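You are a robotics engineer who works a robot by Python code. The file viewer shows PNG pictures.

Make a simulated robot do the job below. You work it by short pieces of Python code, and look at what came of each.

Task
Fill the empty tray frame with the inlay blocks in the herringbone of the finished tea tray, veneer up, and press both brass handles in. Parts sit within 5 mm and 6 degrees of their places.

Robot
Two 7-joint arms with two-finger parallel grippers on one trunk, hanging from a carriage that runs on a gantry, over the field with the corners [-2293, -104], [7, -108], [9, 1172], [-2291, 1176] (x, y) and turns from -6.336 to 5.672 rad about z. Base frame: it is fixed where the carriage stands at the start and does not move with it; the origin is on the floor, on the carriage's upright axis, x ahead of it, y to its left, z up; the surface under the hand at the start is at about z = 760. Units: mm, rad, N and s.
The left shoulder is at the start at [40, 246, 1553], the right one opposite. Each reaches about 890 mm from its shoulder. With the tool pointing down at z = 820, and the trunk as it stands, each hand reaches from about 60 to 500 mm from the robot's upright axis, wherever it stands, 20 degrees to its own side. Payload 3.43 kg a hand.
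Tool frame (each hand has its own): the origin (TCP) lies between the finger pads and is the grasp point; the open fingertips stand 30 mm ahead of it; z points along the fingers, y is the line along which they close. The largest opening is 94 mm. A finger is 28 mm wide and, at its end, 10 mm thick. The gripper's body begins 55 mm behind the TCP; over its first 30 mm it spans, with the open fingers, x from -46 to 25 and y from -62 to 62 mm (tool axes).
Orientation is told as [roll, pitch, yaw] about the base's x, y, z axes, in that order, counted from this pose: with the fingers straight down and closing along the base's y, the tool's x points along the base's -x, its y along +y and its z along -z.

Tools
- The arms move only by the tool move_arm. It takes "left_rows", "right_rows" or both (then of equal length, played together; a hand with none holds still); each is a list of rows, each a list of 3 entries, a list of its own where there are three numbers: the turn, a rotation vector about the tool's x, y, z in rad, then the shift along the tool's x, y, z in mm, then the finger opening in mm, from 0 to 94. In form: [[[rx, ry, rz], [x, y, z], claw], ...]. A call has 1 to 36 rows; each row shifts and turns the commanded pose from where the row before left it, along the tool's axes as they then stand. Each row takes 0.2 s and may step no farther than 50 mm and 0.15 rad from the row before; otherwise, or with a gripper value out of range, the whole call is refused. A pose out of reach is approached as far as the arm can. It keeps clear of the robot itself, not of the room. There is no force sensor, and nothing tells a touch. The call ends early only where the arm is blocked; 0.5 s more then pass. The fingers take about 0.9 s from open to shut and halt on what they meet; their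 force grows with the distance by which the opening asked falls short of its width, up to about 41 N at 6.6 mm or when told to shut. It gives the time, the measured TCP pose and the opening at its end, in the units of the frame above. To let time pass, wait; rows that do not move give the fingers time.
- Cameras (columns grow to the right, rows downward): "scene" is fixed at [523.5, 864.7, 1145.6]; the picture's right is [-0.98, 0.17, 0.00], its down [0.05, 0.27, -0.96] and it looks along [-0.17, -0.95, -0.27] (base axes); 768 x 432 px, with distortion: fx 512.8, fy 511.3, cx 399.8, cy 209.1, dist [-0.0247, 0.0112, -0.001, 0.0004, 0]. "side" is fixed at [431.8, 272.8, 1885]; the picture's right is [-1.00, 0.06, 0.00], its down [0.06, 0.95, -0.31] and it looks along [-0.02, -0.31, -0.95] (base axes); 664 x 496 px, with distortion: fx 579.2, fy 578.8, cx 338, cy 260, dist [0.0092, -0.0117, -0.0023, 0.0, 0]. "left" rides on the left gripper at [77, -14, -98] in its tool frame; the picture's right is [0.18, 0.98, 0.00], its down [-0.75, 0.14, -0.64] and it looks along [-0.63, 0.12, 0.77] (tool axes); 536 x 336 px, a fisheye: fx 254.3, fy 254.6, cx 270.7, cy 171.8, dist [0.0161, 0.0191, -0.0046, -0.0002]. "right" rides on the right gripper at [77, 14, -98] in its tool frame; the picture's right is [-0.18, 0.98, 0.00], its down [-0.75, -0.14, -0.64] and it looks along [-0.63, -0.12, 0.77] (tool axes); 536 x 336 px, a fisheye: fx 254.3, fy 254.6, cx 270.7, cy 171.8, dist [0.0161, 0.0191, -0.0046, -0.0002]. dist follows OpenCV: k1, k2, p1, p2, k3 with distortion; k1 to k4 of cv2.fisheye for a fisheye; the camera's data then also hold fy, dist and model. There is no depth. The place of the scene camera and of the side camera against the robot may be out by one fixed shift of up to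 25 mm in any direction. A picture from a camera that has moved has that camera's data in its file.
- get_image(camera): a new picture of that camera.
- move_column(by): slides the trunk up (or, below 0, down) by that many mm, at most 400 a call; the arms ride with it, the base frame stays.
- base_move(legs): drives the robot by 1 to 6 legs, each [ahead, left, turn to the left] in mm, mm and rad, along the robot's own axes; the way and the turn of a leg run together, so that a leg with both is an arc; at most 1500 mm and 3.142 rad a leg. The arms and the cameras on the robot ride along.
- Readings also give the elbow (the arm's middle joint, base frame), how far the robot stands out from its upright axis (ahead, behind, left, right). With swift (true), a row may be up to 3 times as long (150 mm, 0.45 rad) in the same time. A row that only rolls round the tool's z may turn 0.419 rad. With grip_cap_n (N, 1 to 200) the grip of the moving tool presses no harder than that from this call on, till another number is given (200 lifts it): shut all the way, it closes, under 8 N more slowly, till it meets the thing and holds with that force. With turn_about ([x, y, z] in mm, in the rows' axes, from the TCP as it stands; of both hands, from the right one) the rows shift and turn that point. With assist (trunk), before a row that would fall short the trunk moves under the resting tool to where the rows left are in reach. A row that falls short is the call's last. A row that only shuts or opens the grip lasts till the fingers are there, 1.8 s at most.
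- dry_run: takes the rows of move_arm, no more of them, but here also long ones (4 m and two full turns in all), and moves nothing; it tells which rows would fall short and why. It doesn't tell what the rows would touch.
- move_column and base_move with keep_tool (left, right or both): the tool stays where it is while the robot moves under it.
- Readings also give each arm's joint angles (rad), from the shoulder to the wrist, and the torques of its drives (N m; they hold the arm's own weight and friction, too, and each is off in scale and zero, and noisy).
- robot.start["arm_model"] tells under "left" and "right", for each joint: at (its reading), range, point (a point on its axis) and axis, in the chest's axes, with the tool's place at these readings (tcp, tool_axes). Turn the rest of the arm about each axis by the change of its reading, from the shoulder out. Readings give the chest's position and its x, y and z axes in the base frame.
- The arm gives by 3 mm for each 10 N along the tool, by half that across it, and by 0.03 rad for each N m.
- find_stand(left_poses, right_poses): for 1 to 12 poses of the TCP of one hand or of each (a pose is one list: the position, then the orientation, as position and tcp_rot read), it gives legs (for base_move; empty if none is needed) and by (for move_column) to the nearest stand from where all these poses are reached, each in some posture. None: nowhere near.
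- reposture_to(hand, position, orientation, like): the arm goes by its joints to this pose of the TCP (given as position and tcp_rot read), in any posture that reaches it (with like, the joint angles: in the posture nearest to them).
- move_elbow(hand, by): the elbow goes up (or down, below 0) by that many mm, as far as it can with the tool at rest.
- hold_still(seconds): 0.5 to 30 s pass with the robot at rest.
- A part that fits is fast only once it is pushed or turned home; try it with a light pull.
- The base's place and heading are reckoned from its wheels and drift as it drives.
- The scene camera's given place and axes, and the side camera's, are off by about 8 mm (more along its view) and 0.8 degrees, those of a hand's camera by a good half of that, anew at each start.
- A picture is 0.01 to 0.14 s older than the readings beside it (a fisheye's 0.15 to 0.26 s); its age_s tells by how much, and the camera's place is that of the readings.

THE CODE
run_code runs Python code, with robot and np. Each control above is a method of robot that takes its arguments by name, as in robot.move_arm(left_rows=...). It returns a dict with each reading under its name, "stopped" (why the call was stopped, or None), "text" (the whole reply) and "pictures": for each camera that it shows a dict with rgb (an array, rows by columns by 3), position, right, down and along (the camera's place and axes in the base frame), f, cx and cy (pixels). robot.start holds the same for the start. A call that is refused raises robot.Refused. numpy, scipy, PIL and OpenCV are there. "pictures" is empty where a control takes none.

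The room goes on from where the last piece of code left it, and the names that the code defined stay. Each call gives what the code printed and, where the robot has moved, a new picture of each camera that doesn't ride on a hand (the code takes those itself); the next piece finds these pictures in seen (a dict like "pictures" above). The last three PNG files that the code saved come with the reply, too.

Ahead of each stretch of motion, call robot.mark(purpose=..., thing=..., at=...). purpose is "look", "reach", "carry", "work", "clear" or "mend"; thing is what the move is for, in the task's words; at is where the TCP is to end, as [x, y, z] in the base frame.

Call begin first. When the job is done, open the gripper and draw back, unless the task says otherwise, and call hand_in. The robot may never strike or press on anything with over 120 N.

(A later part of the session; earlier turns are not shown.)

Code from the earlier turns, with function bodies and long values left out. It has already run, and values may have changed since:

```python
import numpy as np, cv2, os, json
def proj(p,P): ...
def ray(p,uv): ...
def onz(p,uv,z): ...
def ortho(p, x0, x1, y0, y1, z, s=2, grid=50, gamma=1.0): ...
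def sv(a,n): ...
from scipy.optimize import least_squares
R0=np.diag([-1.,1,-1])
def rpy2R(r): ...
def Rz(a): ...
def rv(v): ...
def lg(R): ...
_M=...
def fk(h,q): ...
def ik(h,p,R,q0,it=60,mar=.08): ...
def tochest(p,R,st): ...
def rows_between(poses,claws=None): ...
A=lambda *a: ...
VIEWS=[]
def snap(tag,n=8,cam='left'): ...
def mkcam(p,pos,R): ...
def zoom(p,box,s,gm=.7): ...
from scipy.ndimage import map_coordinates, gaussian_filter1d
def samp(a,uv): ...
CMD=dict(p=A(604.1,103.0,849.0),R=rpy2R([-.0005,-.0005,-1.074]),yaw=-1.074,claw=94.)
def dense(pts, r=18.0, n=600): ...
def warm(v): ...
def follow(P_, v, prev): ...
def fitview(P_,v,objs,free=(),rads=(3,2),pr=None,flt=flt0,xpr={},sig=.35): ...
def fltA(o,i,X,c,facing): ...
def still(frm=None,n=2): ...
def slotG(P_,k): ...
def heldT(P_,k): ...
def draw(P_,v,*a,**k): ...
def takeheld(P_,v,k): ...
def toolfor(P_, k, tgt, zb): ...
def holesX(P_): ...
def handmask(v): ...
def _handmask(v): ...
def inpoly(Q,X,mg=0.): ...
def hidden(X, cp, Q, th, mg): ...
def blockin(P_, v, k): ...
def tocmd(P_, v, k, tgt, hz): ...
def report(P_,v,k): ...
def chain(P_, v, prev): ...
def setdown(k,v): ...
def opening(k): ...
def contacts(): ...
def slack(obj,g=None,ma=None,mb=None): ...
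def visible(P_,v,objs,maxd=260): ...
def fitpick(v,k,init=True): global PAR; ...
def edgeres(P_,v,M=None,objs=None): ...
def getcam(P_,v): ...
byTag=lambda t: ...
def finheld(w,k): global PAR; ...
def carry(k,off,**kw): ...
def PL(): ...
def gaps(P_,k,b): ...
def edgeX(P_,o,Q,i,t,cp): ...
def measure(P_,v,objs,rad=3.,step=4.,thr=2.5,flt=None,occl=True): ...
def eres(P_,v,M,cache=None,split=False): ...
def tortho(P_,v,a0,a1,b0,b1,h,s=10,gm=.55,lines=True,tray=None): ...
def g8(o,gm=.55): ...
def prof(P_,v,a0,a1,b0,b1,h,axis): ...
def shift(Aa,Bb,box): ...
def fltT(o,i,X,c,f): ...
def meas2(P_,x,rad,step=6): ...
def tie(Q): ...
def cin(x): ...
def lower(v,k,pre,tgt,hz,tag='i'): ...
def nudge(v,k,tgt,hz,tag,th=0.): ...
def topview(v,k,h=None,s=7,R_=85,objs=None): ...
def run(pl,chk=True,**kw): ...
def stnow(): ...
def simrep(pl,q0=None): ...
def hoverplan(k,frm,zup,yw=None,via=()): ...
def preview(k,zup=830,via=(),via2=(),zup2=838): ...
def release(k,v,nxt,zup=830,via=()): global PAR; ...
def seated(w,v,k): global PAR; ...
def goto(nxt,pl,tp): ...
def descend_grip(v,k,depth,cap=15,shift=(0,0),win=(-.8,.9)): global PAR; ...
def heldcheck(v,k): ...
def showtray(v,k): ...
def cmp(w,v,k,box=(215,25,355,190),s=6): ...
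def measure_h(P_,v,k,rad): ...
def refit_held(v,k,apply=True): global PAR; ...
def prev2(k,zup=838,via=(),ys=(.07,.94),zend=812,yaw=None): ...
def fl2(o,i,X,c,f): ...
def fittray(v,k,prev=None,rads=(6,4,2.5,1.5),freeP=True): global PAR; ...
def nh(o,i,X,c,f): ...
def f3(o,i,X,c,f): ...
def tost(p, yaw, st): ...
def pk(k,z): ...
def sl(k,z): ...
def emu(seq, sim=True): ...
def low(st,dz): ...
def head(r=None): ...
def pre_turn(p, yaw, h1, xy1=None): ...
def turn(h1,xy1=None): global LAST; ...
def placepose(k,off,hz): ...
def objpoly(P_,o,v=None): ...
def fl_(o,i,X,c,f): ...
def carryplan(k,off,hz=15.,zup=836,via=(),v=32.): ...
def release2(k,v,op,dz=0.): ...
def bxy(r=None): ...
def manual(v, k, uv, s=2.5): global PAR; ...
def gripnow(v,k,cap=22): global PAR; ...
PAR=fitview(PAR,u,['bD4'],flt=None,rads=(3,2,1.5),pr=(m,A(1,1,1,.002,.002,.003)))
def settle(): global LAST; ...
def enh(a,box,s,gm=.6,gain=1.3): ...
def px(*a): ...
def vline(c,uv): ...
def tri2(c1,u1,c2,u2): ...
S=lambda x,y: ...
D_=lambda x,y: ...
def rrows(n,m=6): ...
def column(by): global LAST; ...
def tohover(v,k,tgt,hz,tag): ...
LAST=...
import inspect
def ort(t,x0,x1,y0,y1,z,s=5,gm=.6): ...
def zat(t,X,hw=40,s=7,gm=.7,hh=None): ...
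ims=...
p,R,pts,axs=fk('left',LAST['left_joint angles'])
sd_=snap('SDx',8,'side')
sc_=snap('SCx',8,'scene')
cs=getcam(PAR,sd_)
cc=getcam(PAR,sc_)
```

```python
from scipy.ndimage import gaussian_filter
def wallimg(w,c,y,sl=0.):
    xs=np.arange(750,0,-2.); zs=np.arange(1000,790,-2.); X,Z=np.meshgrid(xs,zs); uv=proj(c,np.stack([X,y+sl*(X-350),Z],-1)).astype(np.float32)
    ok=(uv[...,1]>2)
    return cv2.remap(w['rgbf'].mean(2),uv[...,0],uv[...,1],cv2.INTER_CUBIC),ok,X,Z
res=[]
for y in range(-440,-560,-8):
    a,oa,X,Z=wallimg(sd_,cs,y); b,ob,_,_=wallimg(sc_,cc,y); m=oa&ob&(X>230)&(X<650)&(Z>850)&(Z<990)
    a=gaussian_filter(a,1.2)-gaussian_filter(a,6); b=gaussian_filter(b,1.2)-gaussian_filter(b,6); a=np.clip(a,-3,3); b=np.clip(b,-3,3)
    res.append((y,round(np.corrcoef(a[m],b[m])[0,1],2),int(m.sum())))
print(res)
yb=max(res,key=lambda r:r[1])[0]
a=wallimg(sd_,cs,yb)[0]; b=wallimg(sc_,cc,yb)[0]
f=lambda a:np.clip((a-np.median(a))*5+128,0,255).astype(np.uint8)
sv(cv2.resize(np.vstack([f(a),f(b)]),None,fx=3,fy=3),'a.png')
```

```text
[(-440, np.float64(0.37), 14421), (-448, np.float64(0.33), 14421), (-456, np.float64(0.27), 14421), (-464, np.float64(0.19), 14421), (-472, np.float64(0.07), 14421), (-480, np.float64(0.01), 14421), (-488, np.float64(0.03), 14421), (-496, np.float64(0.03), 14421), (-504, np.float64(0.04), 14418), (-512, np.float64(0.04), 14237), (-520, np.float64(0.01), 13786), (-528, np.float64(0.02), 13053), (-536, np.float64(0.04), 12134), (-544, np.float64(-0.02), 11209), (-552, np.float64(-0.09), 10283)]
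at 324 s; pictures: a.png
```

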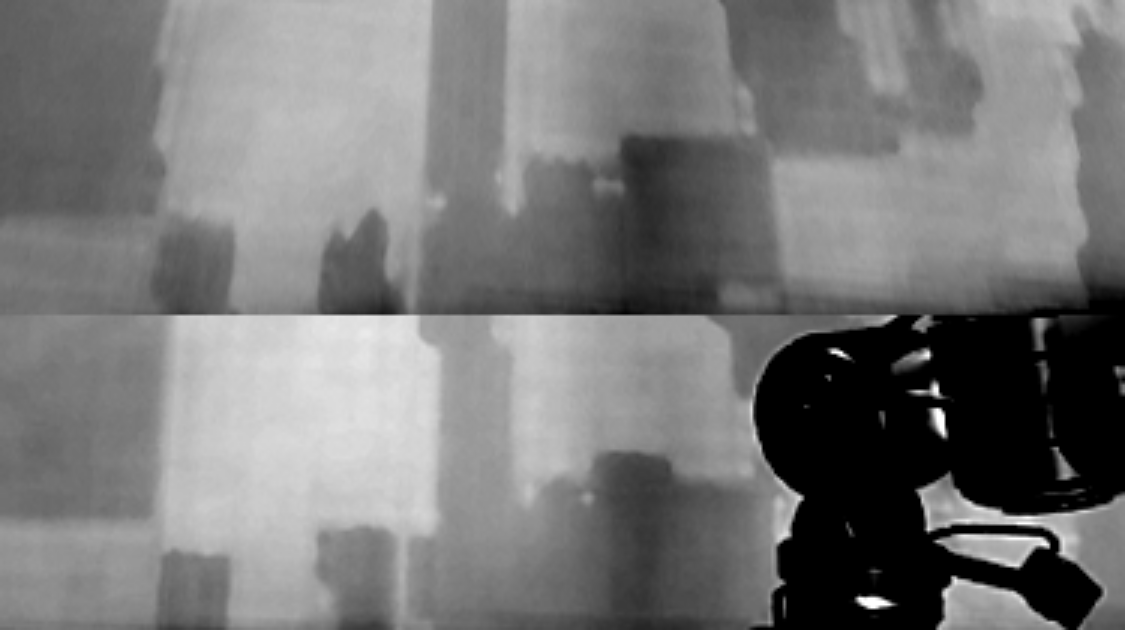

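```python
CMR=dict(p=np.array(LAST['right_position']),R=rpy2R(LAST['right_tcp_rot']),yaw=0.,claw=94.)
def Rdown(yawdeg): return Rz(np.radians(yawdeg))@R0
def Rhor(azdeg,el=0.):
    a=np.radians(azdeg); e=np.radians(el); z=A(np.cos(a)*np.cos(e),np.sin(a)*np.cos(e),-np.sin(e)); x=A(np.sin(a),-np.cos(a),0); return np.c_[x,np.cross(z,x),z]
def simq(h,ps,q0=None,st=None,sub=3):
    st=st or stnow(); q=np.array(q0 if q0 is not None else LAST[h+'_joint angles'],float); out=[]
    for (p0,Ra),(p1,Rb) in zip(ps[:-1],ps[1:]):
        for s_ in np.linspace(0,1,sub+1)[1:]:
            pc,Rc=tochest(p0+(p1-p0)*s_,Ra@rv(lg(Ra.T@Rb)*s_),st); q,e=ik(h,pc,Rc,q,25,mar=.02)
        out.append(np.r_[q,e])
    return np.array(out)
def wpts(h,q,st=None):
    st=st or stnow(); p,R,pts,axs=fk(h,q); Rc=Rz(st[2]); o=A(st[0],st[1],st[3]); return Rc@p+o,Rc@R,pts@Rc.T+o
print(CMR['R'].round(2))
az=-22; HOc=A(270,-190,858); ub=Rhor(az)[:,0]; uz=Rhor(az)[:,2]
pA=HOc+ub*19-uz*25.6; pB=HOc-ub*14+A(0,0,18)
Rmid=Rhor(-25,0)@rv([0,0,-np.pi/2]); print(Rmid.round(2))
psR=[(CMR['p'],CMR['R']),(A(190,-250,1050),Rmid),(A(298,-200,830),Rdown(-27)),(A(298,-200,794),Rdown(-27)),(A(298,-200,830),Rdown(-27)),(pA,Rhor(az)),(pA,Rhor(az)),(pA,Rhor(az))]
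w0=A(340,-20,880)
psL=[(CMD['p'],CMD['R']),(w0,Rdown(30)),(w0,Rdown(68)),(w0,Rdown(68)),(w0,Rdown(68)),(w0,Rdown(68)),(pB+[0,0,25],Rdown(90+az)),(pB,Rdown(90+az))]
for h,ps in (('right',psR),('left',psL)):
    Q=simq(h,ps,sub=12); print(h); print(Q.round(2))
    for q in Q: print('   elbow',wpts(h,q[:7])[2][3].round(),'J5',wpts(h,q[:7])[2][4].round(),'wrist',wpts(h,q[:7])[2][5].round())
rl=rows_between(psL,[30]*8); rr=rows_between(psR,[30,30,30,30,9,9,9,9])
print(robot.dry_run(left_rows=rl,right_rows=rr)['text'])
```

```text
[[ 0.61  0.76  0.21]
 [-0.77  0.63 -0.06]
 [-0.18 -0.12  0.98]]
[[-0.   -0.42  0.91]
 [-0.   -0.91 -0.42]
 [ 1.   -0.    0.  ]]
right
[[  0.56   0.58  -2.01   2.2    1.4   -0.27  -2.98   0.28]
 [  1.7   -0.38  -2.55   1.64  -0.47   0.    -2.98  84.95]
 [  1.6   -0.38  -2.55   1.59  -0.53  -0.05  -2.98  97.42]
 [  1.7   -0.38  -2.55   1.64  -0.47   0.    -2.98  84.95]
 [  0.42  -0.38  -2.55   0.3   -1.45  -1.99  -2.98 325.67]
 [  0.42  -0.38  -2.55   0.3   -1.45  -1.99  -2.98 325.67]
 [  0.42  -0.38  -2.55   0.3   -1.45  -1.99  -2.98 325.67]]
   elbow [-218. -364. 1090.] J5 [ -52. -141. 1029.] wrist [  18. -170. 1050.]
   elbow [ 124. -319. 1364.] J5 [ 237. -215. 1124.] wrist [ 244. -213. 1046.]
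   elbow [ 124. -319. 1334.] J5 [ 236. -205. 1098.] wrist [ 239. -202. 1020.]
   elbow [ 124. -319. 1364.] J5 [ 237. -215. 1124.] wrist [ 244. -213. 1046.]
   elbow [   5. -152. 1059.] J5 [ 148. -125.  815.] wrist [  87. -134.  767.]
   elbow [   5. -152. 1059.] J5 [ 148. -125.  815.] wrist [  87. -134.  767.]
   elbow [   5. -152. 1059.] J5 [ 148. -125.  815.] wrist [  87. -134.  767.]
left
[[-0.6   0.17 -0.16  2.31  0.39 -1.7   1.33  0.02]
 [-0.58  0.25 -0.24  2.31  0.55 -1.71  1.92  0.25]
 [-0.58  0.25 -0.24  2.31  0.55 -1.71  1.92  0.25]
 [-0.58  0.25 -0.24  2.31  0.55 -1.71  1.92  0.25]
 [-0.58  0.25 -0.24  2.31  0.55 -1.71  1.92  0.25]
 [-0.09  0.23 -0.66  2.07  0.41 -1.89  2.43  0.  ]
 [-0.11  0.21 -0.64  2.01  0.42 -1.82  2.4   0.02]]
   elbow [ 180.  300. 1057.] J5 [ 286.   36. 1060.] wrist [ 340.  -20. 1070.]
   elbow [ 203.  305. 1057.] J5 [ 283.   32. 1059.] wrist [ 340.  -20. 1070.]
   elbow [ 203.  305. 1057.] J5 [ 283.   32. 1059.] wrist [ 340.  -20. 1070.]
   elbow [ 203.  305. 1057.] J5 [ 283.   32. 1059.] wrist [ 340.  -20. 1070.]
   elbow [ 203.  305. 1057.] J5 [ 283.   32. 1059.] wrist [ 340.  -20. 1070.]
   elbow [ 275.  172. 1015.] J5 [ 251. -107. 1067.] wrist [ 275. -177. 1091.]
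   elbow [ 266.  176. 1014.] J5 [ 249. -106. 1047.] wrist [ 275. -177. 1066.]
left hand would fall short: row 6, 7 (row 6: the arm would meet the other arm; short by 94.0 mm and 0.0 rad; another posture of the arm reaches the last pose; with assist the robot looks for a place from which the rows are in reach)
right hand would fall short: row 2, 3, 4, 5, 6, 7 (row 2: joint 3, 7 at its end (1 is at the shoulder); short by 37.0 mm and 0.454 rad; another posture of the arm reaches the last pose; with assist the robot looks for a place from which the rows are in reach)
at 324 s; pictures: scene, side
```

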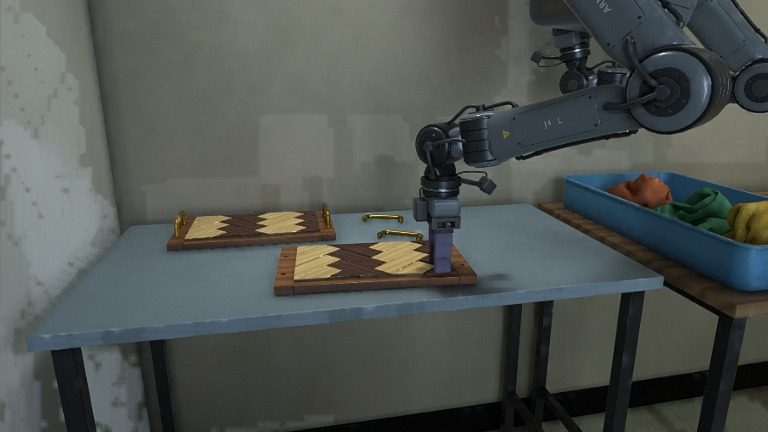

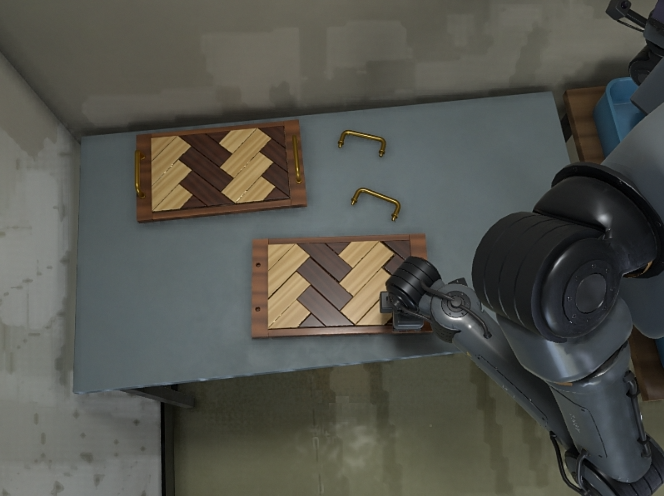

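```python
Rmid=Rhor(-25,0)@rv([0,0,np.pi/2])
def trial(az=-22,HOc=A(270,-190,858),oa=19,ob=14,db=18,el=0,show=True,clL=30):
    ub=Rhor(az)[:,0]; uz=Rhor(az,el)[:,2]
    pA=HOc+ub*oa-uz*25.6; pB=HOc-ub*ob+A(0,0,db)
    psR=[(CMR['p'],CMR['R']),(A(190,-250,1050),Rmid),(A(298,-200,830),Rdown(-27)),(A(298,-200,794),Rdown(-27)),(A(298,-200,830),Rdown(-27)),(pA,Rhor(az,el)),(pA,Rhor(az,el)),(pA,Rhor(az,el))]
    w0=A(380,0,860)
    psL=[(CMD['p'],CMD['R']),(w0,Rdown(30)),(w0,Rdown(68)),(w0,Rdown(68)),(w0,Rdown(68)),(w0,Rdown(68)),(pB+[0,0,25],Rdown(90+az)),(pB,Rdown(90+az))]
    if show:
        for h,ps in (('right',psR),('left',psL)):
            Q=simq(h,ps,sub=12); print(h); print(Q.round(2))
            for q in Q: print('   elbow',wpts(h,q[:7])[2][3].round(),'J5',wpts(h,q[:7])[2][4].round(),'wrist',wpts(h,q[:7])[2][5].round())
    rl=rows_between(psL,[clL]*8); rr=rows_between(psR,[30,30,30,30,9,9,9,9])
    return robot.dry_run(left_rows=rl,right_rows=rr)['text']
print(trial())
```

```text
right
[[-0.73  0.04 -0.43  2.26 -0.16 -0.03 -0.25  0.01]
 [ 0.22 -0.38 -0.93  1.13  1.4  -1.53 -0.9   0.09]
 [ 0.14 -0.38 -0.82  1.11  1.07 -1.4  -0.67  0.2 ]
 [ 0.22 -0.31 -0.98  1.19  1.23 -1.59 -0.7   0.18]
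 [ 0.45  0.2  -2.16  1.31  1.43 -0.22 -0.89  0.02]
 [ 0.45  0.2  -2.16  1.31  1.43 -0.22 -0.89  0.02]
 [ 0.45  0.2  -2.16  1.31  1.43 -0.22 -0.89  0.02]]
   elbow [-291.   16. 1079.] J5 [ -53. -136. 1047.] wrist [  18. -170. 1050.]
   elbow [   0. -133. 1057.] J5 [ 283. -123. 1023.] wrist [ 298. -200. 1020.]
   elbow [ -13. -117. 1051.] J5 [ 266. -130.  997.] wrist [ 298. -200.  984.]
   elbow [ -15. -145. 1048.] J5 [ 267. -128. 1018.] wrist [ 298. -200. 1020.]
   elbow [-130. -280. 1039.] J5 [ -12. -108.  845.] wrist [  63. -127.  858.]
   elbow [-130. -280. 1039.] J5 [ -12. -108.  845.] wrist [  63. -127.  858.]
   elbow [-130. -280. 1039.] J5 [ -12. -108.  845.] wrist [  63. -127.  858.]
left
[[-0.58  0.01  0.04  2.24  0.36 -1.66  1.08  0.25]
 [-0.57  0.09 -0.04  2.23  0.57 -1.67  1.65  0.23]
 [-0.57  0.09 -0.04  2.23  0.57 -1.67  1.65  0.23]
 [-0.57  0.09 -0.04  2.23  0.57 -1.67  1.65  0.23]
 [-0.57  0.09 -0.04  2.23  0.57 -1.67  1.65  0.23]
 [-0.08  0.23 -0.67  2.07  0.44 -1.89  2.42  0.01]
 [-0.11  0.22 -0.66  2.01  0.44 -1.82  2.39  0.03]]
   elbow [ 142.  268. 1050.] J5 [ 314.   41. 1043.] wrist [ 380.    0. 1050.]
   elbow [ 164.  278. 1049.] J5 [ 310.   35. 1042.] wrist [ 380.    0. 1050.]
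   elbow [ 164.  278. 1049.] J5 [ 310.   35. 1042.] wrist [ 380.    0. 1050.]
   elbow [ 164.  278. 1049.] J5 [ 310.   35. 1042.] wrist [ 380.    0. 1050.]
   elbow [ 164.  278. 1049.] J5 [ 310.   35. 1042.] wrist [ 380.    0. 1050.]
   elbow [ 278.  172. 1015.] J5 [ 250. -107. 1066.] wrist [ 275. -177. 1091.]
   elbow [ 269.  176. 1015.] J5 [ 248. -106. 1047.] wrist [ 275. -177. 1066.]
right hand would fall short: row 2, 3, 4, 5, 6, 7 (row 2: the arm would meet the robot's body; short by 14.0 mm and 0.087 rad; another posture of the arm reaches the last pose; with assist the robot looks for a place from which the rows are in reach)
at 324 s; pictures: scene, side
```

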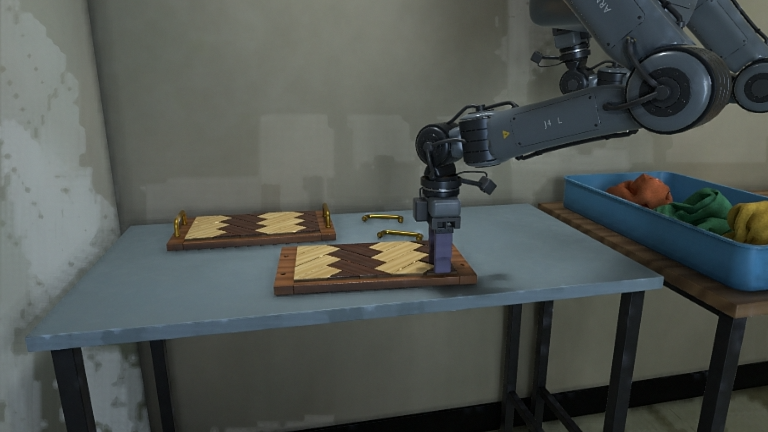

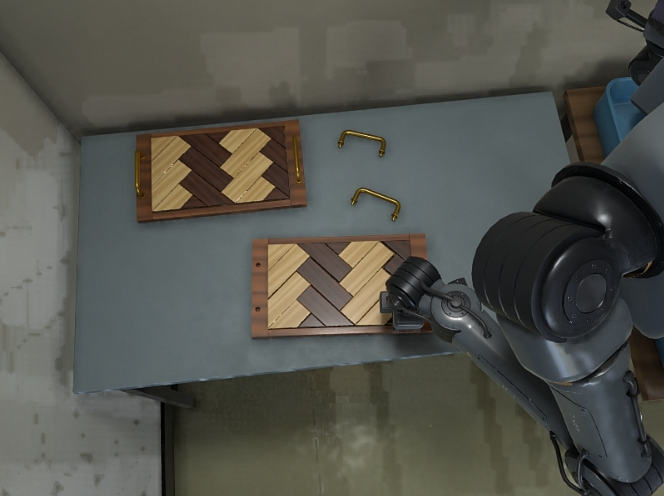

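```python
def tostR(ps,st):
    s0=stnow(); d=s0[2]-st[2]
    return [(tost(p,0,st)[0],Rz(d)@R) for p,R in ps]
def trial(st,az=-22,HOc=A(290,-175,858),oa=19,ob=14,db=18,el=0,show=True,clL=30,H=(A(299,-202,0),-27),mid=A(230,-250,1050)):
    ub=Rhor(az)[:,0]; uz=Rhor(az,el)[:,2]
    pA=HOc+ub*oa-uz*25.6; pB=HOc-ub*ob+A(0,0,db); Rm=Rhor(-10,0)@rv([0,0,np.pi/2])
    psR=[(CMR['p'],CMR['R'])]+tostR([(mid,Rm),(H[0]+[0,0,830],Rdown(H[1])),(H[0]+[0,0,794],Rdown(H[1])),(H[0]+[0,0,830],Rdown(H[1])),(pA,Rhor(az,el)),(pA,Rhor(az,el)),(pA,Rhor(az,el)),(pA,Rhor(az,el)),(pA,Rhor(az,el))],st)
    w0=A(380,30,860)
    psL=[(CMD['p'],CMD['R'])]+tostR([(w0,Rdown(30)),(w0,Rdown(68)),(w0,Rdown(68)),(w0,Rdown(68)),(w0,Rdown(68)),(pB+[0,0,25],Rdown(90+az)),(pB,Rdown(90+az)),(pB+uz*40,Rdown(90+az)),(A(571,-22,840),Rdown(88.5))],st)
    if show:
        for h,ps in (('right',psR),('left',psL)):
            Q=simq(h,ps,sub=12); print(h)
            for q in Q[[0,1,2,4]] if h=='right' else Q[[1,5,6,8]]: W_=wpts(h,q[:7],st)[2]; print('  ',q.round(2),'elbow',W_[3].round(),'J5',W_[4].round(),'wrist',W_[5].round())
    n=len(psL); rl=rows_between(psL,[clL]*n); rr=rows_between(psR,[30,30,30,30]+[9]*(n-4))
    return robot.dry_run(left_rows=rl,right_rows=rr)['text']
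for st in [(6,25,-.5,1350),(6,-40,-.5,1350),(6,-60,-.35,1350)]:
    print(st,trial(st))
```

```text
right
   [-0.87  0.13 -0.19  2.37 -0.11  0.07 -0.07  0.01] elbow [-303. -129. 1109.] J5 [ -34. -204. 1056.] wrist [  43. -217. 1050.]
   [ -0.16  -0.38  -0.37   1.61   1.45  -1.19  -1.21 217.88] elbow [ -28.  -81. 1039.] J5 [ 253. -118. 1017.] wrist [ 251. -190.  986.]
   [ 0.   -0.38 -0.34  1.41  1.45 -1.21 -1.11 24.28] elbow [  14. -105. 1040.] J5 [ 296. -129. 1004.] wrist [ 296. -202.  976.]
   [-0.21  0.3  -1.18  1.5   1.15  0.27 -1.22  0.01] elbow [-163. -244. 1023.] J5 [ 16. -77. 878.] wrist [  83. -112.  858.]
left
   [-0.23  0.2  -0.39  2.03  0.48 -1.76  1.65  0.17] elbow [ 143.  293. 1018.] J5 [ 311.   64. 1035.] wrist [ 380.   30. 1050.]
   [ 0.15  0.03 -0.91  1.79  0.44 -1.89  2.16  0.01] elbow [ 212.  177. 1017.] J5 [ 254. -101. 1067.] wrist [ 295. -162. 1091.]
   [ 0.12  0.02 -0.89  1.74  0.44 -1.82  2.14  0.02] elbow [ 203.  179. 1015.] J5 [ 251. -100. 1047.] wrist [ 295. -162. 1066.]
   [ 0.27 -0.   -0.12  1.38  0.39 -1.66  1.77  0.01] elbow [ 263.  161. 1032.] J5 [ 495.   -4. 1023.] wrist [ 571.  -22. 1030.]
(6, 25, -0.5, 1350) right hand would fall short: row 5, 6, 7, 8, 9 (row 5: joint 3, 6 at its end (1 is at the shoulder); short by 10.0 mm and 0.367 rad; another posture of the arm reaches the last pose; with assist the robot looks for a place from which the rows are in reach)
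right
   [-0.95  0.04 -0.35  2.35 -0.08  0.12 -0.27  0.01] elbow [-305. -153. 1129.] J5 [ -34. -206. 1059.] wrist [  43. -217. 1050.]
   [-0.09 -0.38 -0.54  1.49  1.45 -1.2  -0.95 40.27] elbow [ -11. -151. 1040.] J5 [ 273. -131. 1022.] wrist [ 286. -203.  994.]
   [-0.05 -0.38 -0.51  1.38  1.45 -1.2  -0.94  8.61] elbow [   1. -158. 1040.] J5 [ 282. -135. 1001.] wrist [ 295. -207.  974.]
   [-0.17  0.17 -1.34  1.37  1.3   0.25 -1.22  0.01] elbow [-136. -275. 1015.] J5 [ 15. -77. 876.] wrist [  83. -112.  858.]
left
   [-0.38  0.15 -0.19  2.12  0.44 -1.73  1.49  0.19] elbow [  95.  244. 1027.] J5 [ 306.   53. 1037.] wrist [ 380.   30. 1050.]
   [ 0.01  0.16 -0.83  1.99  0.37 -1.89  2.17  0.01] elbow [ 195.  173. 1012.] J5 [ 254. -100. 1066.] wrist [ 295. -162. 1091.]
   [-0.02  0.15 -0.82  1.93  0.37 -1.82  2.15  0.02] elbow [ 186.  175. 1011.] J5 [ 252. -100. 1047.] wrist [ 295. -162. 1066.]
   [ 0.17  0.04 -0.01  1.5   0.35 -1.68  1.69  0.01] elbow [ 244.  125. 1022.] J5 [ 494.  -11. 1021.] wrist [ 571.  -22. 1030.]
(6, -40, -0.5, 1350) right hand would fall short: row 2, 3, 4, 5 (row 2: the arm would meet the robot's body; short by 64.0 mm and 0.436 rad; another posture of the arm reaches the last pose; with assist the robot looks for a place from which the rows are in reach)
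right
   [-1.07 -0.03 -0.36  2.36 -0.02  0.24 -0.33  0.02] elbow [-301. -189. 1163.] J5 [ -33. -210. 1068.] wrist [  43. -217. 1050.]
   [-0.16 -0.38 -0.47  1.59  1.45 -1.16 -0.91 38.1 ] elbow [ -15. -166. 1040.] J5 [ 268. -134. 1023.] wrist [ 284. -204.  992.]
   [-0.13 -0.38 -0.45  1.5   1.45 -1.17 -0.9  70.  ] elbow [  -6. -170. 1040.] J5 [ 274. -132. 1005.] wrist [ 290. -203.  974.]
   [-0.26  0.11 -1.24  1.35  1.37  0.31 -1.22  0.02] elbow [-117. -286. 1019.] J5 [ 17. -76. 880.] wrist [  83. -112.  858.]
left
   [-0.29  0.16 -0.27  2.06  0.4  -1.75  1.44  0.17] elbow [  81.  223. 1020.] J5 [ 306.   49. 1036.] wrist [ 380.   30. 1050.]
   [ 0.04  0.13 -0.9   1.95  0.36 -1.89  2.09  0.01] elbow [ 166.  163. 1012.] J5 [ 249. -104. 1066.] wrist [ 295. -162. 1091.]
   [ 0.02  0.12 -0.88  1.89  0.36 -1.82  2.07  0.02] elbow [ 158.  164. 1011.] J5 [ 247. -104. 1047.] wrist [ 295. -162. 1066.]
   [ 0.27 -0.   -0.11  1.39  0.33 -1.66  1.67  0.01] elbow [ 238.  113. 1031.] J5 [ 494.  -12. 1023.] wrist [ 571.  -22. 1030.]
(6, -60, -0.35, 1350) right hand would fall short: row 2, 3, 4, 5 (row 2: the arm would meet the robot's body; short by 63.0 mm and 0.436 rad; another posture of the arm reaches the last pose; with assist the robot looks for a place from which the rows are in reach)
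at 324 s; pictures: scene, side
```

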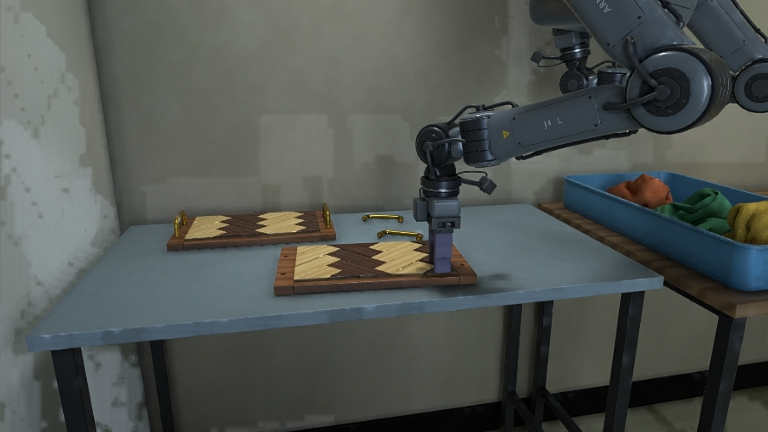

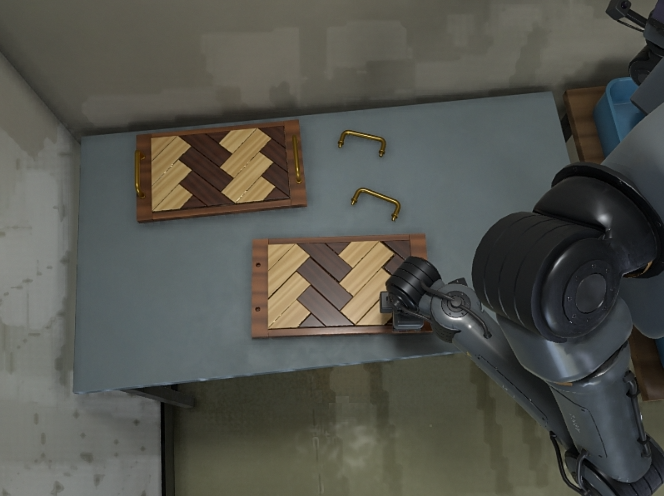

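```python
def Rapr(az,el,ro):
    # tool pointing at azimuth az, el below the horizontal, rolled by ro from "camera to the right" (deg)
    return Rhor(az,el)@rv([0,0,np.radians(ro)])
def apr_of(R,az=None):
    z=R[:,2]; el=np.degrees(np.arcsin(-z[2])); az=np.degrees(np.arctan2(z[1],z[0])) if az is None else az
    if az is not None: el=np.degrees(np.arctan2(-z[2],z[0]*np.cos(np.radians(az))+z[1]*np.sin(np.radians(az))))
    D=Rhor(az,el).T@R; return A(az,el,np.degrees(np.arctan2(D[1,0],D[0,0])))
def ramp(s,a,b): return np.clip((s-a)/(b-a),0,1)
def planF(C,pts,Rf,claw=None,v=45.,w=.145,r=18.,slow0=0,slow1=0,vs=10.,c0=0.,yaw=None):
    X=dense([C['p']]+list(pts),r); n=len(X); L=np.r_[0,np.cumsum(np.linalg.norm(np.diff(X,axis=0),axis=1))]; s=np.linspace(0,1,n)
    Rs=[Rf(x) for x in s]; e0=lg(Rs[0].T@C['R']); Rg=lambda x:Rf(x)@rv(e0*(1-ramp(x,0,.7))); Rs=[Rg(x) for x in s]
    da=np.array([np.linalg.norm(lg(a.T@b)) for a,b in zip(Rs[:-1],Rs[1:])])
    vv=np.full(n-1,float(v)); Lm=L[:-1]
    if slow0: vv=np.minimum(vv,vs+np.maximum(0,Lm-slow0)*1.2)
    if slow1: vv=np.minimum(vv,vs+np.maximum(0,L[-1]-Lm-slow1)*.8)
    tau=np.r_[0,np.cumsum(np.maximum(np.diff(L)/vv,da/w)+1e-9)]; T=tau[-1]; N=max(1,int(np.ceil(T+(1. if T>2 else 0)))); wts=np.ones(N)
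    if N>=3: wts[0]=wts[-1]=.5
    ss=np.interp(np.r_[0,np.cumsum(wts)]/wts.sum()*T,tau,s); c1=C['claw'] if claw is None else claw
    ps=[(np.array([np.interp(x,s,X[:,k]) for k in range(3)]),Rg(x)) for x in ss]; cl=[c1 if x>c0 else C['claw'] for x in ss]
    return dict(ps=ps,cl=cl,end=dict(p=ps[-1][0],R=ps[-1][1],yaw=C['yaw'] if yaw is None else yaw,claw=c1))
def pad(pl,n,front=0):
    ps=[pl['ps'][0]]*front+list(pl['ps']); cl=[pl['cl'][0]]*front+list(pl['cl']); m=n+1-len(ps)
    return dict(ps=ps+[ps[-1]]*m,cl=cl+[pl['end']['claw']]*m,end=pl['end'])
def aprF(a0,a1,re=(0,1),rr=(0,1)):
    a0=np.array(a0,float); a1=np.array(a1,float)
    return lambda s:Rapr(a0[0]+(a1[0]-a0[0])*ramp(s,*re),a0[1]+(a1[1]-a0[1])*ramp(s,*re),a0[2]+(a1[2]-a0[2])*ramp(s,*rr))
print(apr_of(Rdown(-27),0),apr_of(Rdown(-18),0),apr_of(CMR['R'],np.degrees(head())))
def ikn(h,p,R,st,q0,wq=A(0,1,1,0,1.5,0,0),qn=A(0,.15,0,0,0,0,0)):
    pc,Rc=tochest(p,R,st); m=_M[h]
    def f(q):
        pp,RR,_,_=fk(h,q); return np.r_[pp-pc,300*lg(RR@Rc.T),wq*(q-qn)*1.]
    s=least_squares(f,np.clip(q0,m['rg'][:,0]+.06,m['rg'][:,1]-.06),bounds=(m['rg'][:,0]+.05,m['rg'][:,1]-.05)); return s.x,np.linalg.norm(s.fun[:6])
for st in [(6,25,-.5,1350),(6,25,-.35,1350),(6,-30,-.4,1350)]:
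    print(st)
    for nm,p,R,q0 in (('H1',A(299,-202,794),Rdown(-27),[0,0,0,1.8,0,-1.5,0]),('H2',A(320,-349,794),Rdown(-18),[0,0,0,1.8,0,-1.5,0]),('HO',A(304,-204,858),Rhor(0),[0,0,0,1.8,0,.5,-1.5])):
        q,e=ikn('right',p,R,st,np.array(q0,float)); W_=wpts('right',q,st)[2]; print('  ',nm,q.round(2),round(e,1),'elbow',W_[3].round(),'J5',W_[4].round())
    for nm,p,R,q0 in (('LHO',A(330,-171,901),Rdown(90),[0,0,0,1.8,0,-1.5,2.4]),('+a',A(571,-22,830),Rdown(88.5),[0,0,0,1.8,0,-1.5,2]),('-a',A(250,-13,830),Rdown(88.5),[0,0,0,1.8,0,-1.5,2])):
        q,e=ikn('left',p,R,st,np.array(q0,float)); W_=wpts('left',q,st)[2]; print('  ',nm,q.round(2),round(e,1),'elbow',W_[3].round(),'J5',W_[4].round())
```

```text
[  0.  90. 117.] [  0.  90. 108.] [-54.86528631 -80.22035282  93.21357639]
(6, 25, -0.5, 1350)
   H1 [-0.04  0.02 -0.51  1.63 -0.05 -1.59  0.53] 0.0 elbow [ -62. -210. 1010.] J5 [ 221. -207.  983.]
   H2 [ 0.08 -0.01 -0.16  1.49 -0.01 -1.57 -0.01] 0.0 elbow [ -21. -230. 1015.] J5 [ 246. -324.  984.]
   HO [-0.45  0.14 -0.36  1.62 -0.12  0.42 -1.66] 0.0 elbow [-202. -185. 1034.] J5 [  42. -207.  890.]
   LHO [ 0.09 -0.09 -0.63  1.73 -0.08 -1.86  2.78] 0.0 elbow [ 183.  152. 1018.] J5 [ 304. -101. 1069.]
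   +a [ 0.26 -0.01 -0.03  1.37 -0.   -1.63  2.08] 0.0 elbow [ 259.  163. 1030.] J5 [ 504.   18. 1015.]
   -a [-0.35  0.25 -0.62  2.06 -0.11 -1.63  2.81] 0.0 elbow [ 113.  322. 1028.] J5 [ 227.   61. 1015.]
(6, 25, -0.35, 1350)
   H1 [-0.14  0.06 -0.39  1.74 -0.04 -1.58  0.55] 0.0 elbow [ -62. -221. 1010.] J5 [ 221. -208.  983.]
   H2 [-0.03  0.   -0.01  1.61  0.   -1.58 -0.03] 0.0 elbow [ -20. -227. 1010.] J5 [ 246. -323.  983.]
   HO [-0.56  0.12 -0.26  1.67 -0.07  0.46 -1.65] 0.0 elbow [-195. -197. 1048.] J5 [  44. -206.  893.]
   LHO [ 0.15 -0.16 -0.72  1.62 -0.09 -1.84  2.75] 0.0 elbow [ 169.  147. 1026.] J5 [ 301. -102. 1070.]
   +a [ 0.37 -0.07 -0.17  1.2  -0.02 -1.58  2.1 ] 0.0 elbow [ 261.  164. 1047.] J5 [ 504.   19. 1019.]
   -a [-0.25  0.21 -0.71  1.99 -0.12 -1.66  2.74] 0.0 elbow [  88.  311. 1019.] J5 [ 222.   59. 1013.]
(6, -30, -0.4, 1350)
   H1 [-0.08  0.05 -0.58  1.69 -0.06 -1.59  0.71] 0.0 elbow [ -56. -273. 1010.] J5 [ 223. -221.  983.]
   H2 [-0.03  0.01 -0.19  1.62 -0.02 -1.58  0.13] 0.0 elbow [ -34. -276. 1010.] J5 [ 243. -334.  983.]
   HO [-0.55  0.04 -0.35  1.64 -0.09  0.46 -1.76] 0.0 elbow [-195. -215. 1046.] J5 [  44. -210.  892.]
   LHO [ 0.02 -0.05 -0.64  1.83 -0.09 -1.87  2.7 ] 0.0 elbow [ 155.  136. 1013.] J5 [ 298. -104. 1068.]
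   +a [ 0.25 -0.01 -0.04  1.38 -0.   -1.63  1.99] 0.0 elbow [ 243.  132. 1030.] J5 [ 500.   11. 1015.]
   -a [-0.43  0.28 -0.55  2.11 -0.1  -1.6   2.66] 0.0 elbow [  65.  298. 1039.] J5 [ 215.   57. 1017.]
at 324 s; pictures: none, as the robot has not moved
```

```python
def fromst(p,R,st):
    # a pose at the present stand, as it will be after the base has gone to st
    s0=stnow(); d=st[2]-s0[2]; return Rz(d)@(p-A(s0[0],s0[1],s0[3]))+A(st[0],st[1],st[3]),Rz(d)@R
def trial(st,az=0,HOc=A(330,-185,858),oa=19,ob=14,db=18,el=0,show=True,clL=30,H=(A(299,-202,0),-27),mid=A(250,-225,1070)):
    ub=Rhor(az)[:,0]; uz=Rhor(az,el)[:,2]; pA=HOc+ub*oa-uz*25.6; pB=HOc-ub*ob+A(0,0,db)
    p0,R0_=fromst(CMR['p'],CMR['R'],st); C=dict(p=p0,R=R0_,yaw=0,claw=30.); a0=apr_of(R0_,np.degrees(st[2])); a1=apr_of(Rdown(H[1]),0)
    p1=planF(C,[mid,H[0]+[0,0,830]],aprF(a0,a1),r=150)
    p2=planF(dict(p1['end'],p=H[0]+[0,0,794]),[H[0]+[0,0,830],pA],aprF(a1,[az,el,0],(.25,1),(.15,.85)),r=25)
    sub=lambda pl,n:[pl['ps'][i] for i in np.linspace(0,len(pl['ps'])-1,n+1).round().astype(int)[1:]]
    W=sub(p1,6)+[p2['ps'][0]]+sub(p2,6); nR=len(W); W+=[W[-1]]*4
    psR=[(CMR['p'],CMR['R'])]+tostR(W,st); w0=A(400,30,860)
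    psL=[(CMD['p'],CMD['R'])]+tostR([(w0,Rdown(30))]+[(w0,Rdown(85))]*(nR-1)+[(pB+[0,0,25],Rdown(90+az)),(pB,Rdown(90+az)),(pB+uz*40,Rdown(90+az)),(A(571,-22,840),Rdown(88.5))],st)
    if show:
        print(len(p1['ps']),len(p2['ps']))
        for h,ps in (('right',psR),('left',psL)):
            Q=simq(h,ps,sub=6); print(h)
            for q in Q[:nR] if h=='right' else Q[-5:]: W_=wpts(h,q[:7],st)[2]; print('  ',q.round(2),'elbow',W_[3].round(),'J5',W_[4].round(),'wrist',W_[5].round())
    n=len(psL); rl=rows_between(psL,[clL]*n); rr=rows_between(psR,[30]*8+[9]*(n-8))
    return robot.dry_run(left_rows=rl,right_rows=rr)['text']
st=(6,25,-.5,1350); print(trial(st))
```

```text
23 22
right
   [-0.96  0.14 -0.1   2.45 -0.09  1.   -0.03  0.01] elbow [-324. -126. 1131.] J5 [ -59. -216. 1075.] wrist [  16. -234. 1068.]
   [-1.01  0.11 -0.17  2.46 -0.1   0.62  0.03  0.01] elbow [-328. -111. 1144.] J5 [ -63. -190. 1079.] wrist [  13. -206. 1071.]
   [-0.95  0.04 -0.25  2.49 -0.09 -0.06  0.08  0.01] elbow [-305.  -91. 1127.] J5 [ -35. -174. 1092.] wrist [  42. -191. 1092.]
   [-0.74 -0.17 -0.32  2.4   0.05 -0.8  -0.09  0.15] elbow [-222.  -56. 1084.] J5 [  43. -160. 1093.] wrist [ 113. -194. 1102.]
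   [-0.36 -0.15 -0.53  2.15  0.99 -1.22 -0.67  0.18] elbow [-126. -106. 1030.] J5 [ 151. -135. 1089.] wrist [ 189. -203. 1083.]
   [ 0.2   0.1  -0.95  1.58  1.37 -1.79 -0.46  0.07] elbow [  -6. -258. 1021.] J5 [ 253. -141. 1003.] wrist [ 299. -202. 1020.]
   [ 0.07 -0.07 -0.72  1.47  1.31 -1.56 -0.62  0.05] elbow [ -13. -194. 1016.] J5 [ 263. -133.  984.] wrist [ 299. -202.  984.]
   [-0.01 -0.02 -0.7   1.64  1.11 -1.52 -0.87  0.03] elbow [ -46. -196. 1011.] J5 [ 233. -140. 1001.] wrist [ 281. -202. 1002.]
   [-0.29 -0.17 -0.42  1.83  0.64 -1.21 -1.12  0.08] elbow [-103. -115. 1024.] J5 [ 180. -148. 1009.] wrist [ 236. -202. 1000.]
   [-0.46 -0.22 -0.25  1.92  0.1  -0.96 -1.19  0.03] elbow [-143.  -82. 1042.] J5 [ 124. -169.  994.] wrist [ 195. -202.  987.]
   [-0.52 -0.03 -0.26  1.91 -0.15 -0.53 -1.31  0.01] elbow [-192. -127. 1041.] J5 [  74. -194.  965.] wrist [ 151. -203.  955.]
   [-0.51  0.11 -0.33  1.8  -0.13 -0.06 -1.65  0.01] elbow [-213. -168. 1041.] J5 [  48. -203.  931.] wrist [ 123. -203.  910.]
   [-0.46  0.12 -0.34  1.62 -0.16  0.41 -1.68  0.01] elbow [-200. -178. 1035.] J5 [  43. -207.  889.] wrist [ 114. -204.  858.]
left
   [-0.18  0.2  -0.4   1.99  0.59 -1.78  1.84  0.02] elbow [ 160.  285. 1016.] J5 [ 328.   56. 1034.] wrist [ 400.   30. 1050.]
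   [ 0.21  0.01 -0.88  1.71  0.58 -1.89  2.38  0.03] elbow [ 230.  160. 1023.] J5 [ 279. -117. 1067.] wrist [ 330. -171. 1091.]
   [ 0.18 -0.01 -0.86  1.65  0.58 -1.81  2.35  0.07] elbow [ 218.  160. 1021.] J5 [ 276. -118. 1047.] wrist [ 330. -171. 1066.]
   [ 0.21 -0.03 -0.76  1.59  0.56 -1.8   2.28  0.11] elbow [ 225.  148. 1024.] J5 [ 312. -122. 1048.] wrist [ 370. -171. 1066.]
   [ 0.27 -0.   -0.12  1.38  0.38 -1.66  1.78  0.04] elbow [ 263.  161. 1032.] J5 [ 495.   -4. 1023.] wrist [ 571.  -22. 1030.]
every row is in reach
at 324 s; pictures: scene, side
```

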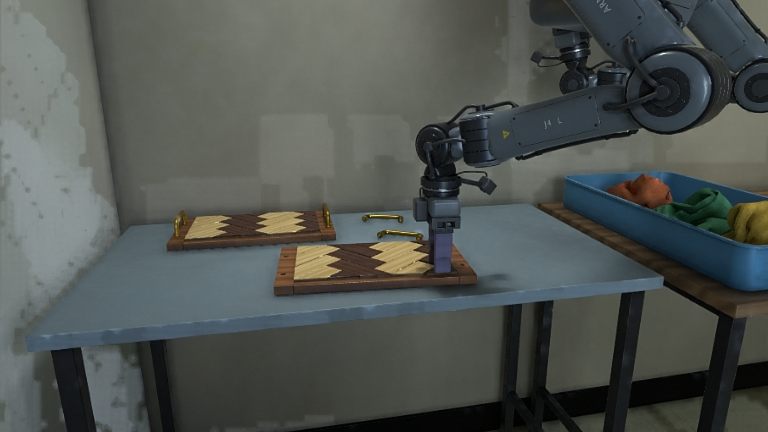

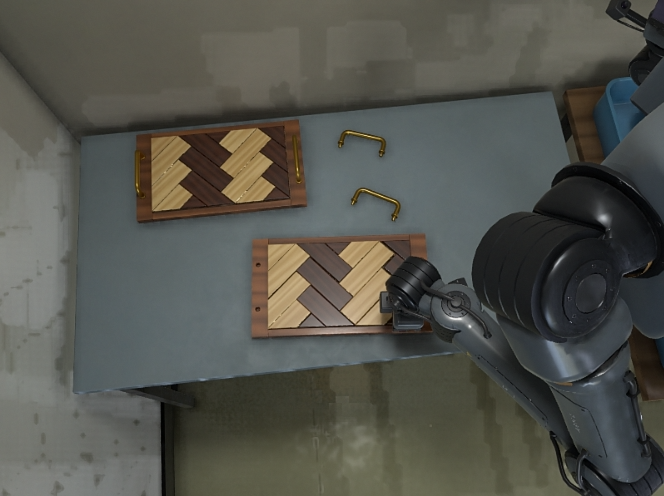

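```python
for kw in [dict(ob=10),dict(ob=6),dict(ob=0),dict(ob=-19),dict(db=8),dict(db=0),dict(db=-10),dict(clL=9),dict(clL=50),dict(H=(A(320,-349,0),-18),mid=A(250,-280,1070))]:
    print(kw,trial(st,show=False,**kw)[:200])
```

```text
{'ob': 10} every row is in reach
{'ob': 6} every row is in reach
{'ob': 0} every row is in reach
{'ob': -19} every row is in reach
{'db': 8} every row is in reach
{'db': 0} every row is in reach
{'db': -10} every row is in reach
{'clL': 9} every row is in reach
{'clL': 50} every row is in reach
{'H': (array([ 320., -349.,    0.]), -18), 'mid': array([ 250., -280., 1070.])} every row is in reach
at 324 s; pictures: scene, side
```

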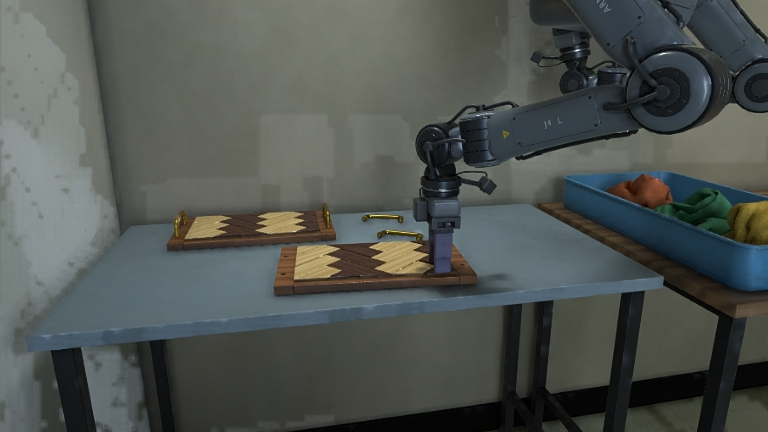

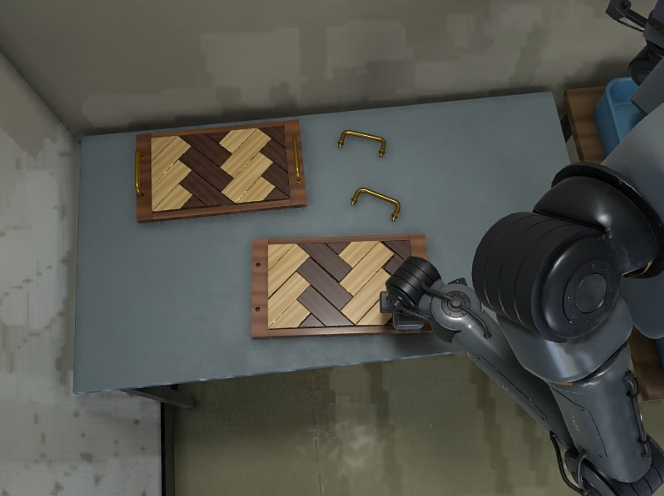

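```python
print([trial(st,show=False,**kw)[:120] for kw in [dict(db=-30),dict(db=-60)]])
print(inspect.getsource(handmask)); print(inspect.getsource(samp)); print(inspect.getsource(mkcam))
from scipy.ndimage import gaussian_filter1d, map_coordinates
# shape: S, rt, Rb, Hc, tc, rc, rp, Lp
HS=A(45,4.7,11,32,2.6,7,3.5,10)
def hsph(sh):
    S,rt,Rb,Hc,tc,rc,rp,Lp=sh; seg=[]; sp=[]
    seg.append((A(-(S-Rb),0,0),A(S-Rb,0,0),rt)); th=np.linspace(0,np.pi/2,9); ph=np.linspace(0,2*np.pi,41)[:-1]
    for g in(-1,1):
        arc=np.c_[g*(S-Rb+Rb*np.sin(th)),0*th,Rb-Rb*np.cos(th)]
        for a,b in zip(arc[:-1],arc[1:]): seg.append((a,b,rt))
        seg.append((arc[-1],A(g*S,0,Hc-rt),rt)); seg.append((A(g*S,0,Hc-rt),A(g*S,0,Hc+Lp-rp),rp))
        e=.7; ch=1.2
        for a in ph:
            d=A(np.cos(a),np.sin(a),0); o=A(g*S,0,0)
            seg.append((o+d*(rc-e)+[0,0,Hc-tc+e],o+d*(rc-e)+[0,0,Hc-e],e))
        for a in ph[::2]:
            d=A(np.cos(a),np.sin(a),0)
            seg.append((o+d*(rp-ch)+[0,0,Hc],o+d*(rp-ch)+[0,0,Hc+Lp-ch],ch))
            seg.append((o+d*1.+[0,0,Hc-tc/2],o+d*(rc-tc/2)+[0,0,Hc-tc/2],tc/2))
            seg.append((o+d*(rt-1)+[0,0,Hc-rt-1],o+d*(rt-1)+[0,0,Hc-1.2],1.))
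    return np.array([s[0] for s in seg]),np.array([s[1] for s in seg]),np.array([s[2] for s in seg])
_SC={}
def hsd(c,rays,T,sh,idx=None):
    # signed distance (px) of rays from the handle's outline; T=(p,R) of the handle in the camera's frame of reference
    key=tuple(sh)
    if key not in _SC:
        if len(_SC)>200: _SC.clear()
        _SC[key]=hsph(sh)
    a,b,r=_SC[key]; o=T[1].T@(c['position']-T[0]); d=rays@T[1]; a=a-o; e=b-a-o
    if idx is None:
        ad=d@a.T; ed=d@e.T; aa=(a*a).sum(1); ae=(a*e).sum(1); ee=(e*e).sum(1); rr=r
    else:
        A_=a[idx]; E_=e[idx]; ad=np.einsum('nk,nmk->nm',d,A_); ed=np.einsum('nk,nmk->nm',d,E_); aa=(A_*A_).sum(2); ae=(A_*E_).sum(2); ee=(E_*E_).sum(2); rr=r[idx]
    t=np.clip(-(ae-ad*ed)/(ee-ed*ed+1e-9),0,1); rg=ad+t*ed; D=np.sqrt(np.maximum(aa+2*t*ae+t*t*ee-rg*rg,0)); s=(D-rr)/np.maximum(rg,1)*c['f']
    return s
def hcont(c,T,sh,shape):
    a,b,r=hsph(sh); uv=proj(c,np.r_[a,b]@T[1].T+T[0]); H_,W_=shape; m=np.zeros((H_,W_),np.uint8); rg=np.linalg.norm(T[0]-c['position'])
    t=np.linspace(0,1,12)[:,None,None]; X=((a+(b-a)*t).reshape(-1,3))@T[1].T+T[0]; uv=proj(c,X); rp=np.tile(r,12)*c['f']/np.linalg.norm(X-c['position'],axis=1)*1.4+3
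    for (u,v_),q in zip(uv,rp):
        if -30<u<W_+30 and -30<v_<H_+30: cv2.circle(m,(int(round(u)),int(round(v_))),int(q)+1,1,-1)
    yy,xx=np.nonzero(m); S_=np.full((H_,W_),9.,np.float32)
    if not len(xx): return np.zeros((0,2)),np.zeros((0,2))
    ry=ray(c,np.c_[xx,yy]); S_[yy,xx]=np.concatenate([hsd(c,ry[i:i+3000],T,sh).min(1) for i in range(0,len(xx),3000)])
    gy,gx=np.gradient(S_); g=np.hypot(gx,gy); ok=(np.abs(S_)<.5*np.maximum(np.abs(gx),np.abs(gy)))&(g>.6)&(g<1.5); ok[:3]=ok[-3:]=False; ok[:,:3]=ok[:,-3:]=False
    yy,xx=np.nonzero(ok); n=np.c_[gx[ok],gy[ok]]/g[ok][:,None]; return np.c_[xx,yy]-n*(S_[ok]/g[ok])[:,None],n
def brass(w):
    if 'gb' not in w: f=w['rgbf']; w['gb']=(f[...,1]*.75+f[...,0]*.25-f[...,2]).astype(np.float32)
    return w['gb']
def hmeas(w,c,T,sh,rad,mask=None,smin=4):
    F=brass(w); uv,n=hcont(c,T,sh,F.shape)
    if mask is not None and len(uv): ok=mask[np.round(uv[:,1]).astype(int),np.round(uv[:,0]).astype(int)]; uv,n=uv[ok],n[ok]
    if not len(uv): return dict(uv=uv,n=n,s=np.zeros(0))
    offs=np.arange(-rad-2,rad+2.01,.25); G=uv[:,None]+offs[None,:,None]*n[:,None]; pr=map_coordinates(F,[G[...,1],G[...,0]],order=3,mode='nearest')
    gr=-gaussian_filter1d(pr,2.,axis=1,order=1,mode='nearest')*4; sw=gr*np.exp(-.5*(offs/(rad*1.3))**2); sw[:,np.abs(offs)>rad]=-9; out=[]
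    for j in range(len(uv)):
        m=int(np.argmax(sw[j])); s_=gr[j]
        while 0<m<len(offs)-1 and max(s_[m-1],s_[m+1])>s_[m]: m+=1 if s_[m+1]>s_[m-1] else -1
        if s_[m]<smin or abs(offs[m])>rad+.4: continue
        dd=.5*(s_[m-1]-s_[m+1])/(s_[m-1]-2*s_[m]+s_[m+1]-1e-9); out.append((*(uv[j]+n[j]*(offs[m]+dd*.25)),*n[j],s_[m]))
    out=np.array(out).reshape(-1,5); M=dict(uv=out[:,:2],n=out[:,2:4],s=out[:,4])
    if len(out): M['idx']=np.argsort(hsd(c,ray(c,M['uv']),T,sh),axis=1)[:,:8]
    return M
def hres(c,M,T,sh): return hsd(c,ray(c,M['uv']),T,sh,M['idx']).min(1) if len(M['uv']) else np.zeros(0)
def lying(x,sh,zt=None):
    # x: bar centre x,y and azimuth of the pins
    S,rt,Rb,Hc,tc,rc,rp,Lp=sh; al=np.arcsin((rc-rt)/(Hc-tc*.7)); z=A(np.cos(x[2])*np.cos(al),np.sin(x[2])*np.cos(al),np.sin(al)); xx=A(np.sin(x[2]),-np.cos(x[2]),0)
    return A(x[0],x[1],(PAR['zt'][0] if zt is None else zt)+rt),np.c_[xx,np.cross(z,xx),z]
def hdraw(w,c,T,sh,M=None,s=6,box=None,gm=.7):
    uv,n=hcont(c,T,sh,w['rgbf'].shape[:2]); H_,W_=w['rgbf'].shape[:2]
    if box is None: box=(int(max(0,uv[:,0].min()-8)),int(max(0,uv[:,1].min()-8)),int(min(W_,uv[:,0].max()+8)),int(min(H_,uv[:,1].max()+8)))
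    o=zoom(w,box,s,gm); q=lambda p:(int((p[0]-box[0]+.5)*s),int((p[1]-box[1]+.5)*s))
    for p in uv: cv2.circle(o,q(p),1,(255,0,0),-1)
    if M is not None:
        for p in M['uv']: cv2.circle(o,q(p),1,(0,255,255),-1)
    cv2.putText(o,w['tag'],(4,18),0,.6,(255,255,255),2); return o
def tile(ims,W=1800):
    rows=[];cur=[];x=0
    for im in ims:
        if x+im.shape[1]>W and cur: rows.append(cur); cur=[]; x=0
        cur.append(im); x+=im.shape[1]
    rows.append(cur); W=max(sum(i.shape[1] for i in r) for r in rows); out=[]
    for r in rows:
        h=max(i.shape[0] for i in r); o=np.zeros((h,W,3),np.uint8); x=0
        for i in r: o[:i.shape[0],x:x+i.shape[1]]=i; x+=i.shape[1]
        out.append(o)
    return np.vstack(out)
HX={'H1':A(318.5,-213,np.radians(63.5)),'H2':A(338,-353,np.radians(72))}
sv(tile([hdraw(byTag(t),getcam(PAR,byTag(t)),lying(HX[h],HS),HS,s=s) for t,h,s in (('D6i','H1',5),('D5i','H1',5),('D3i','H1',5),('D7h','H1',5),('SDx','H1',8),('SDx','H2',8),('SCx','H1',8),('SCx','H2',8),('D6i','H2',5))]),'a.png')
```

```text
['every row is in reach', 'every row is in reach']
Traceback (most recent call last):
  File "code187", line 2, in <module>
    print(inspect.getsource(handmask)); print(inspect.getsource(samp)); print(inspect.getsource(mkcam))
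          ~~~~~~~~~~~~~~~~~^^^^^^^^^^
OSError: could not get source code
at 324 s; pictures: scene, side
```

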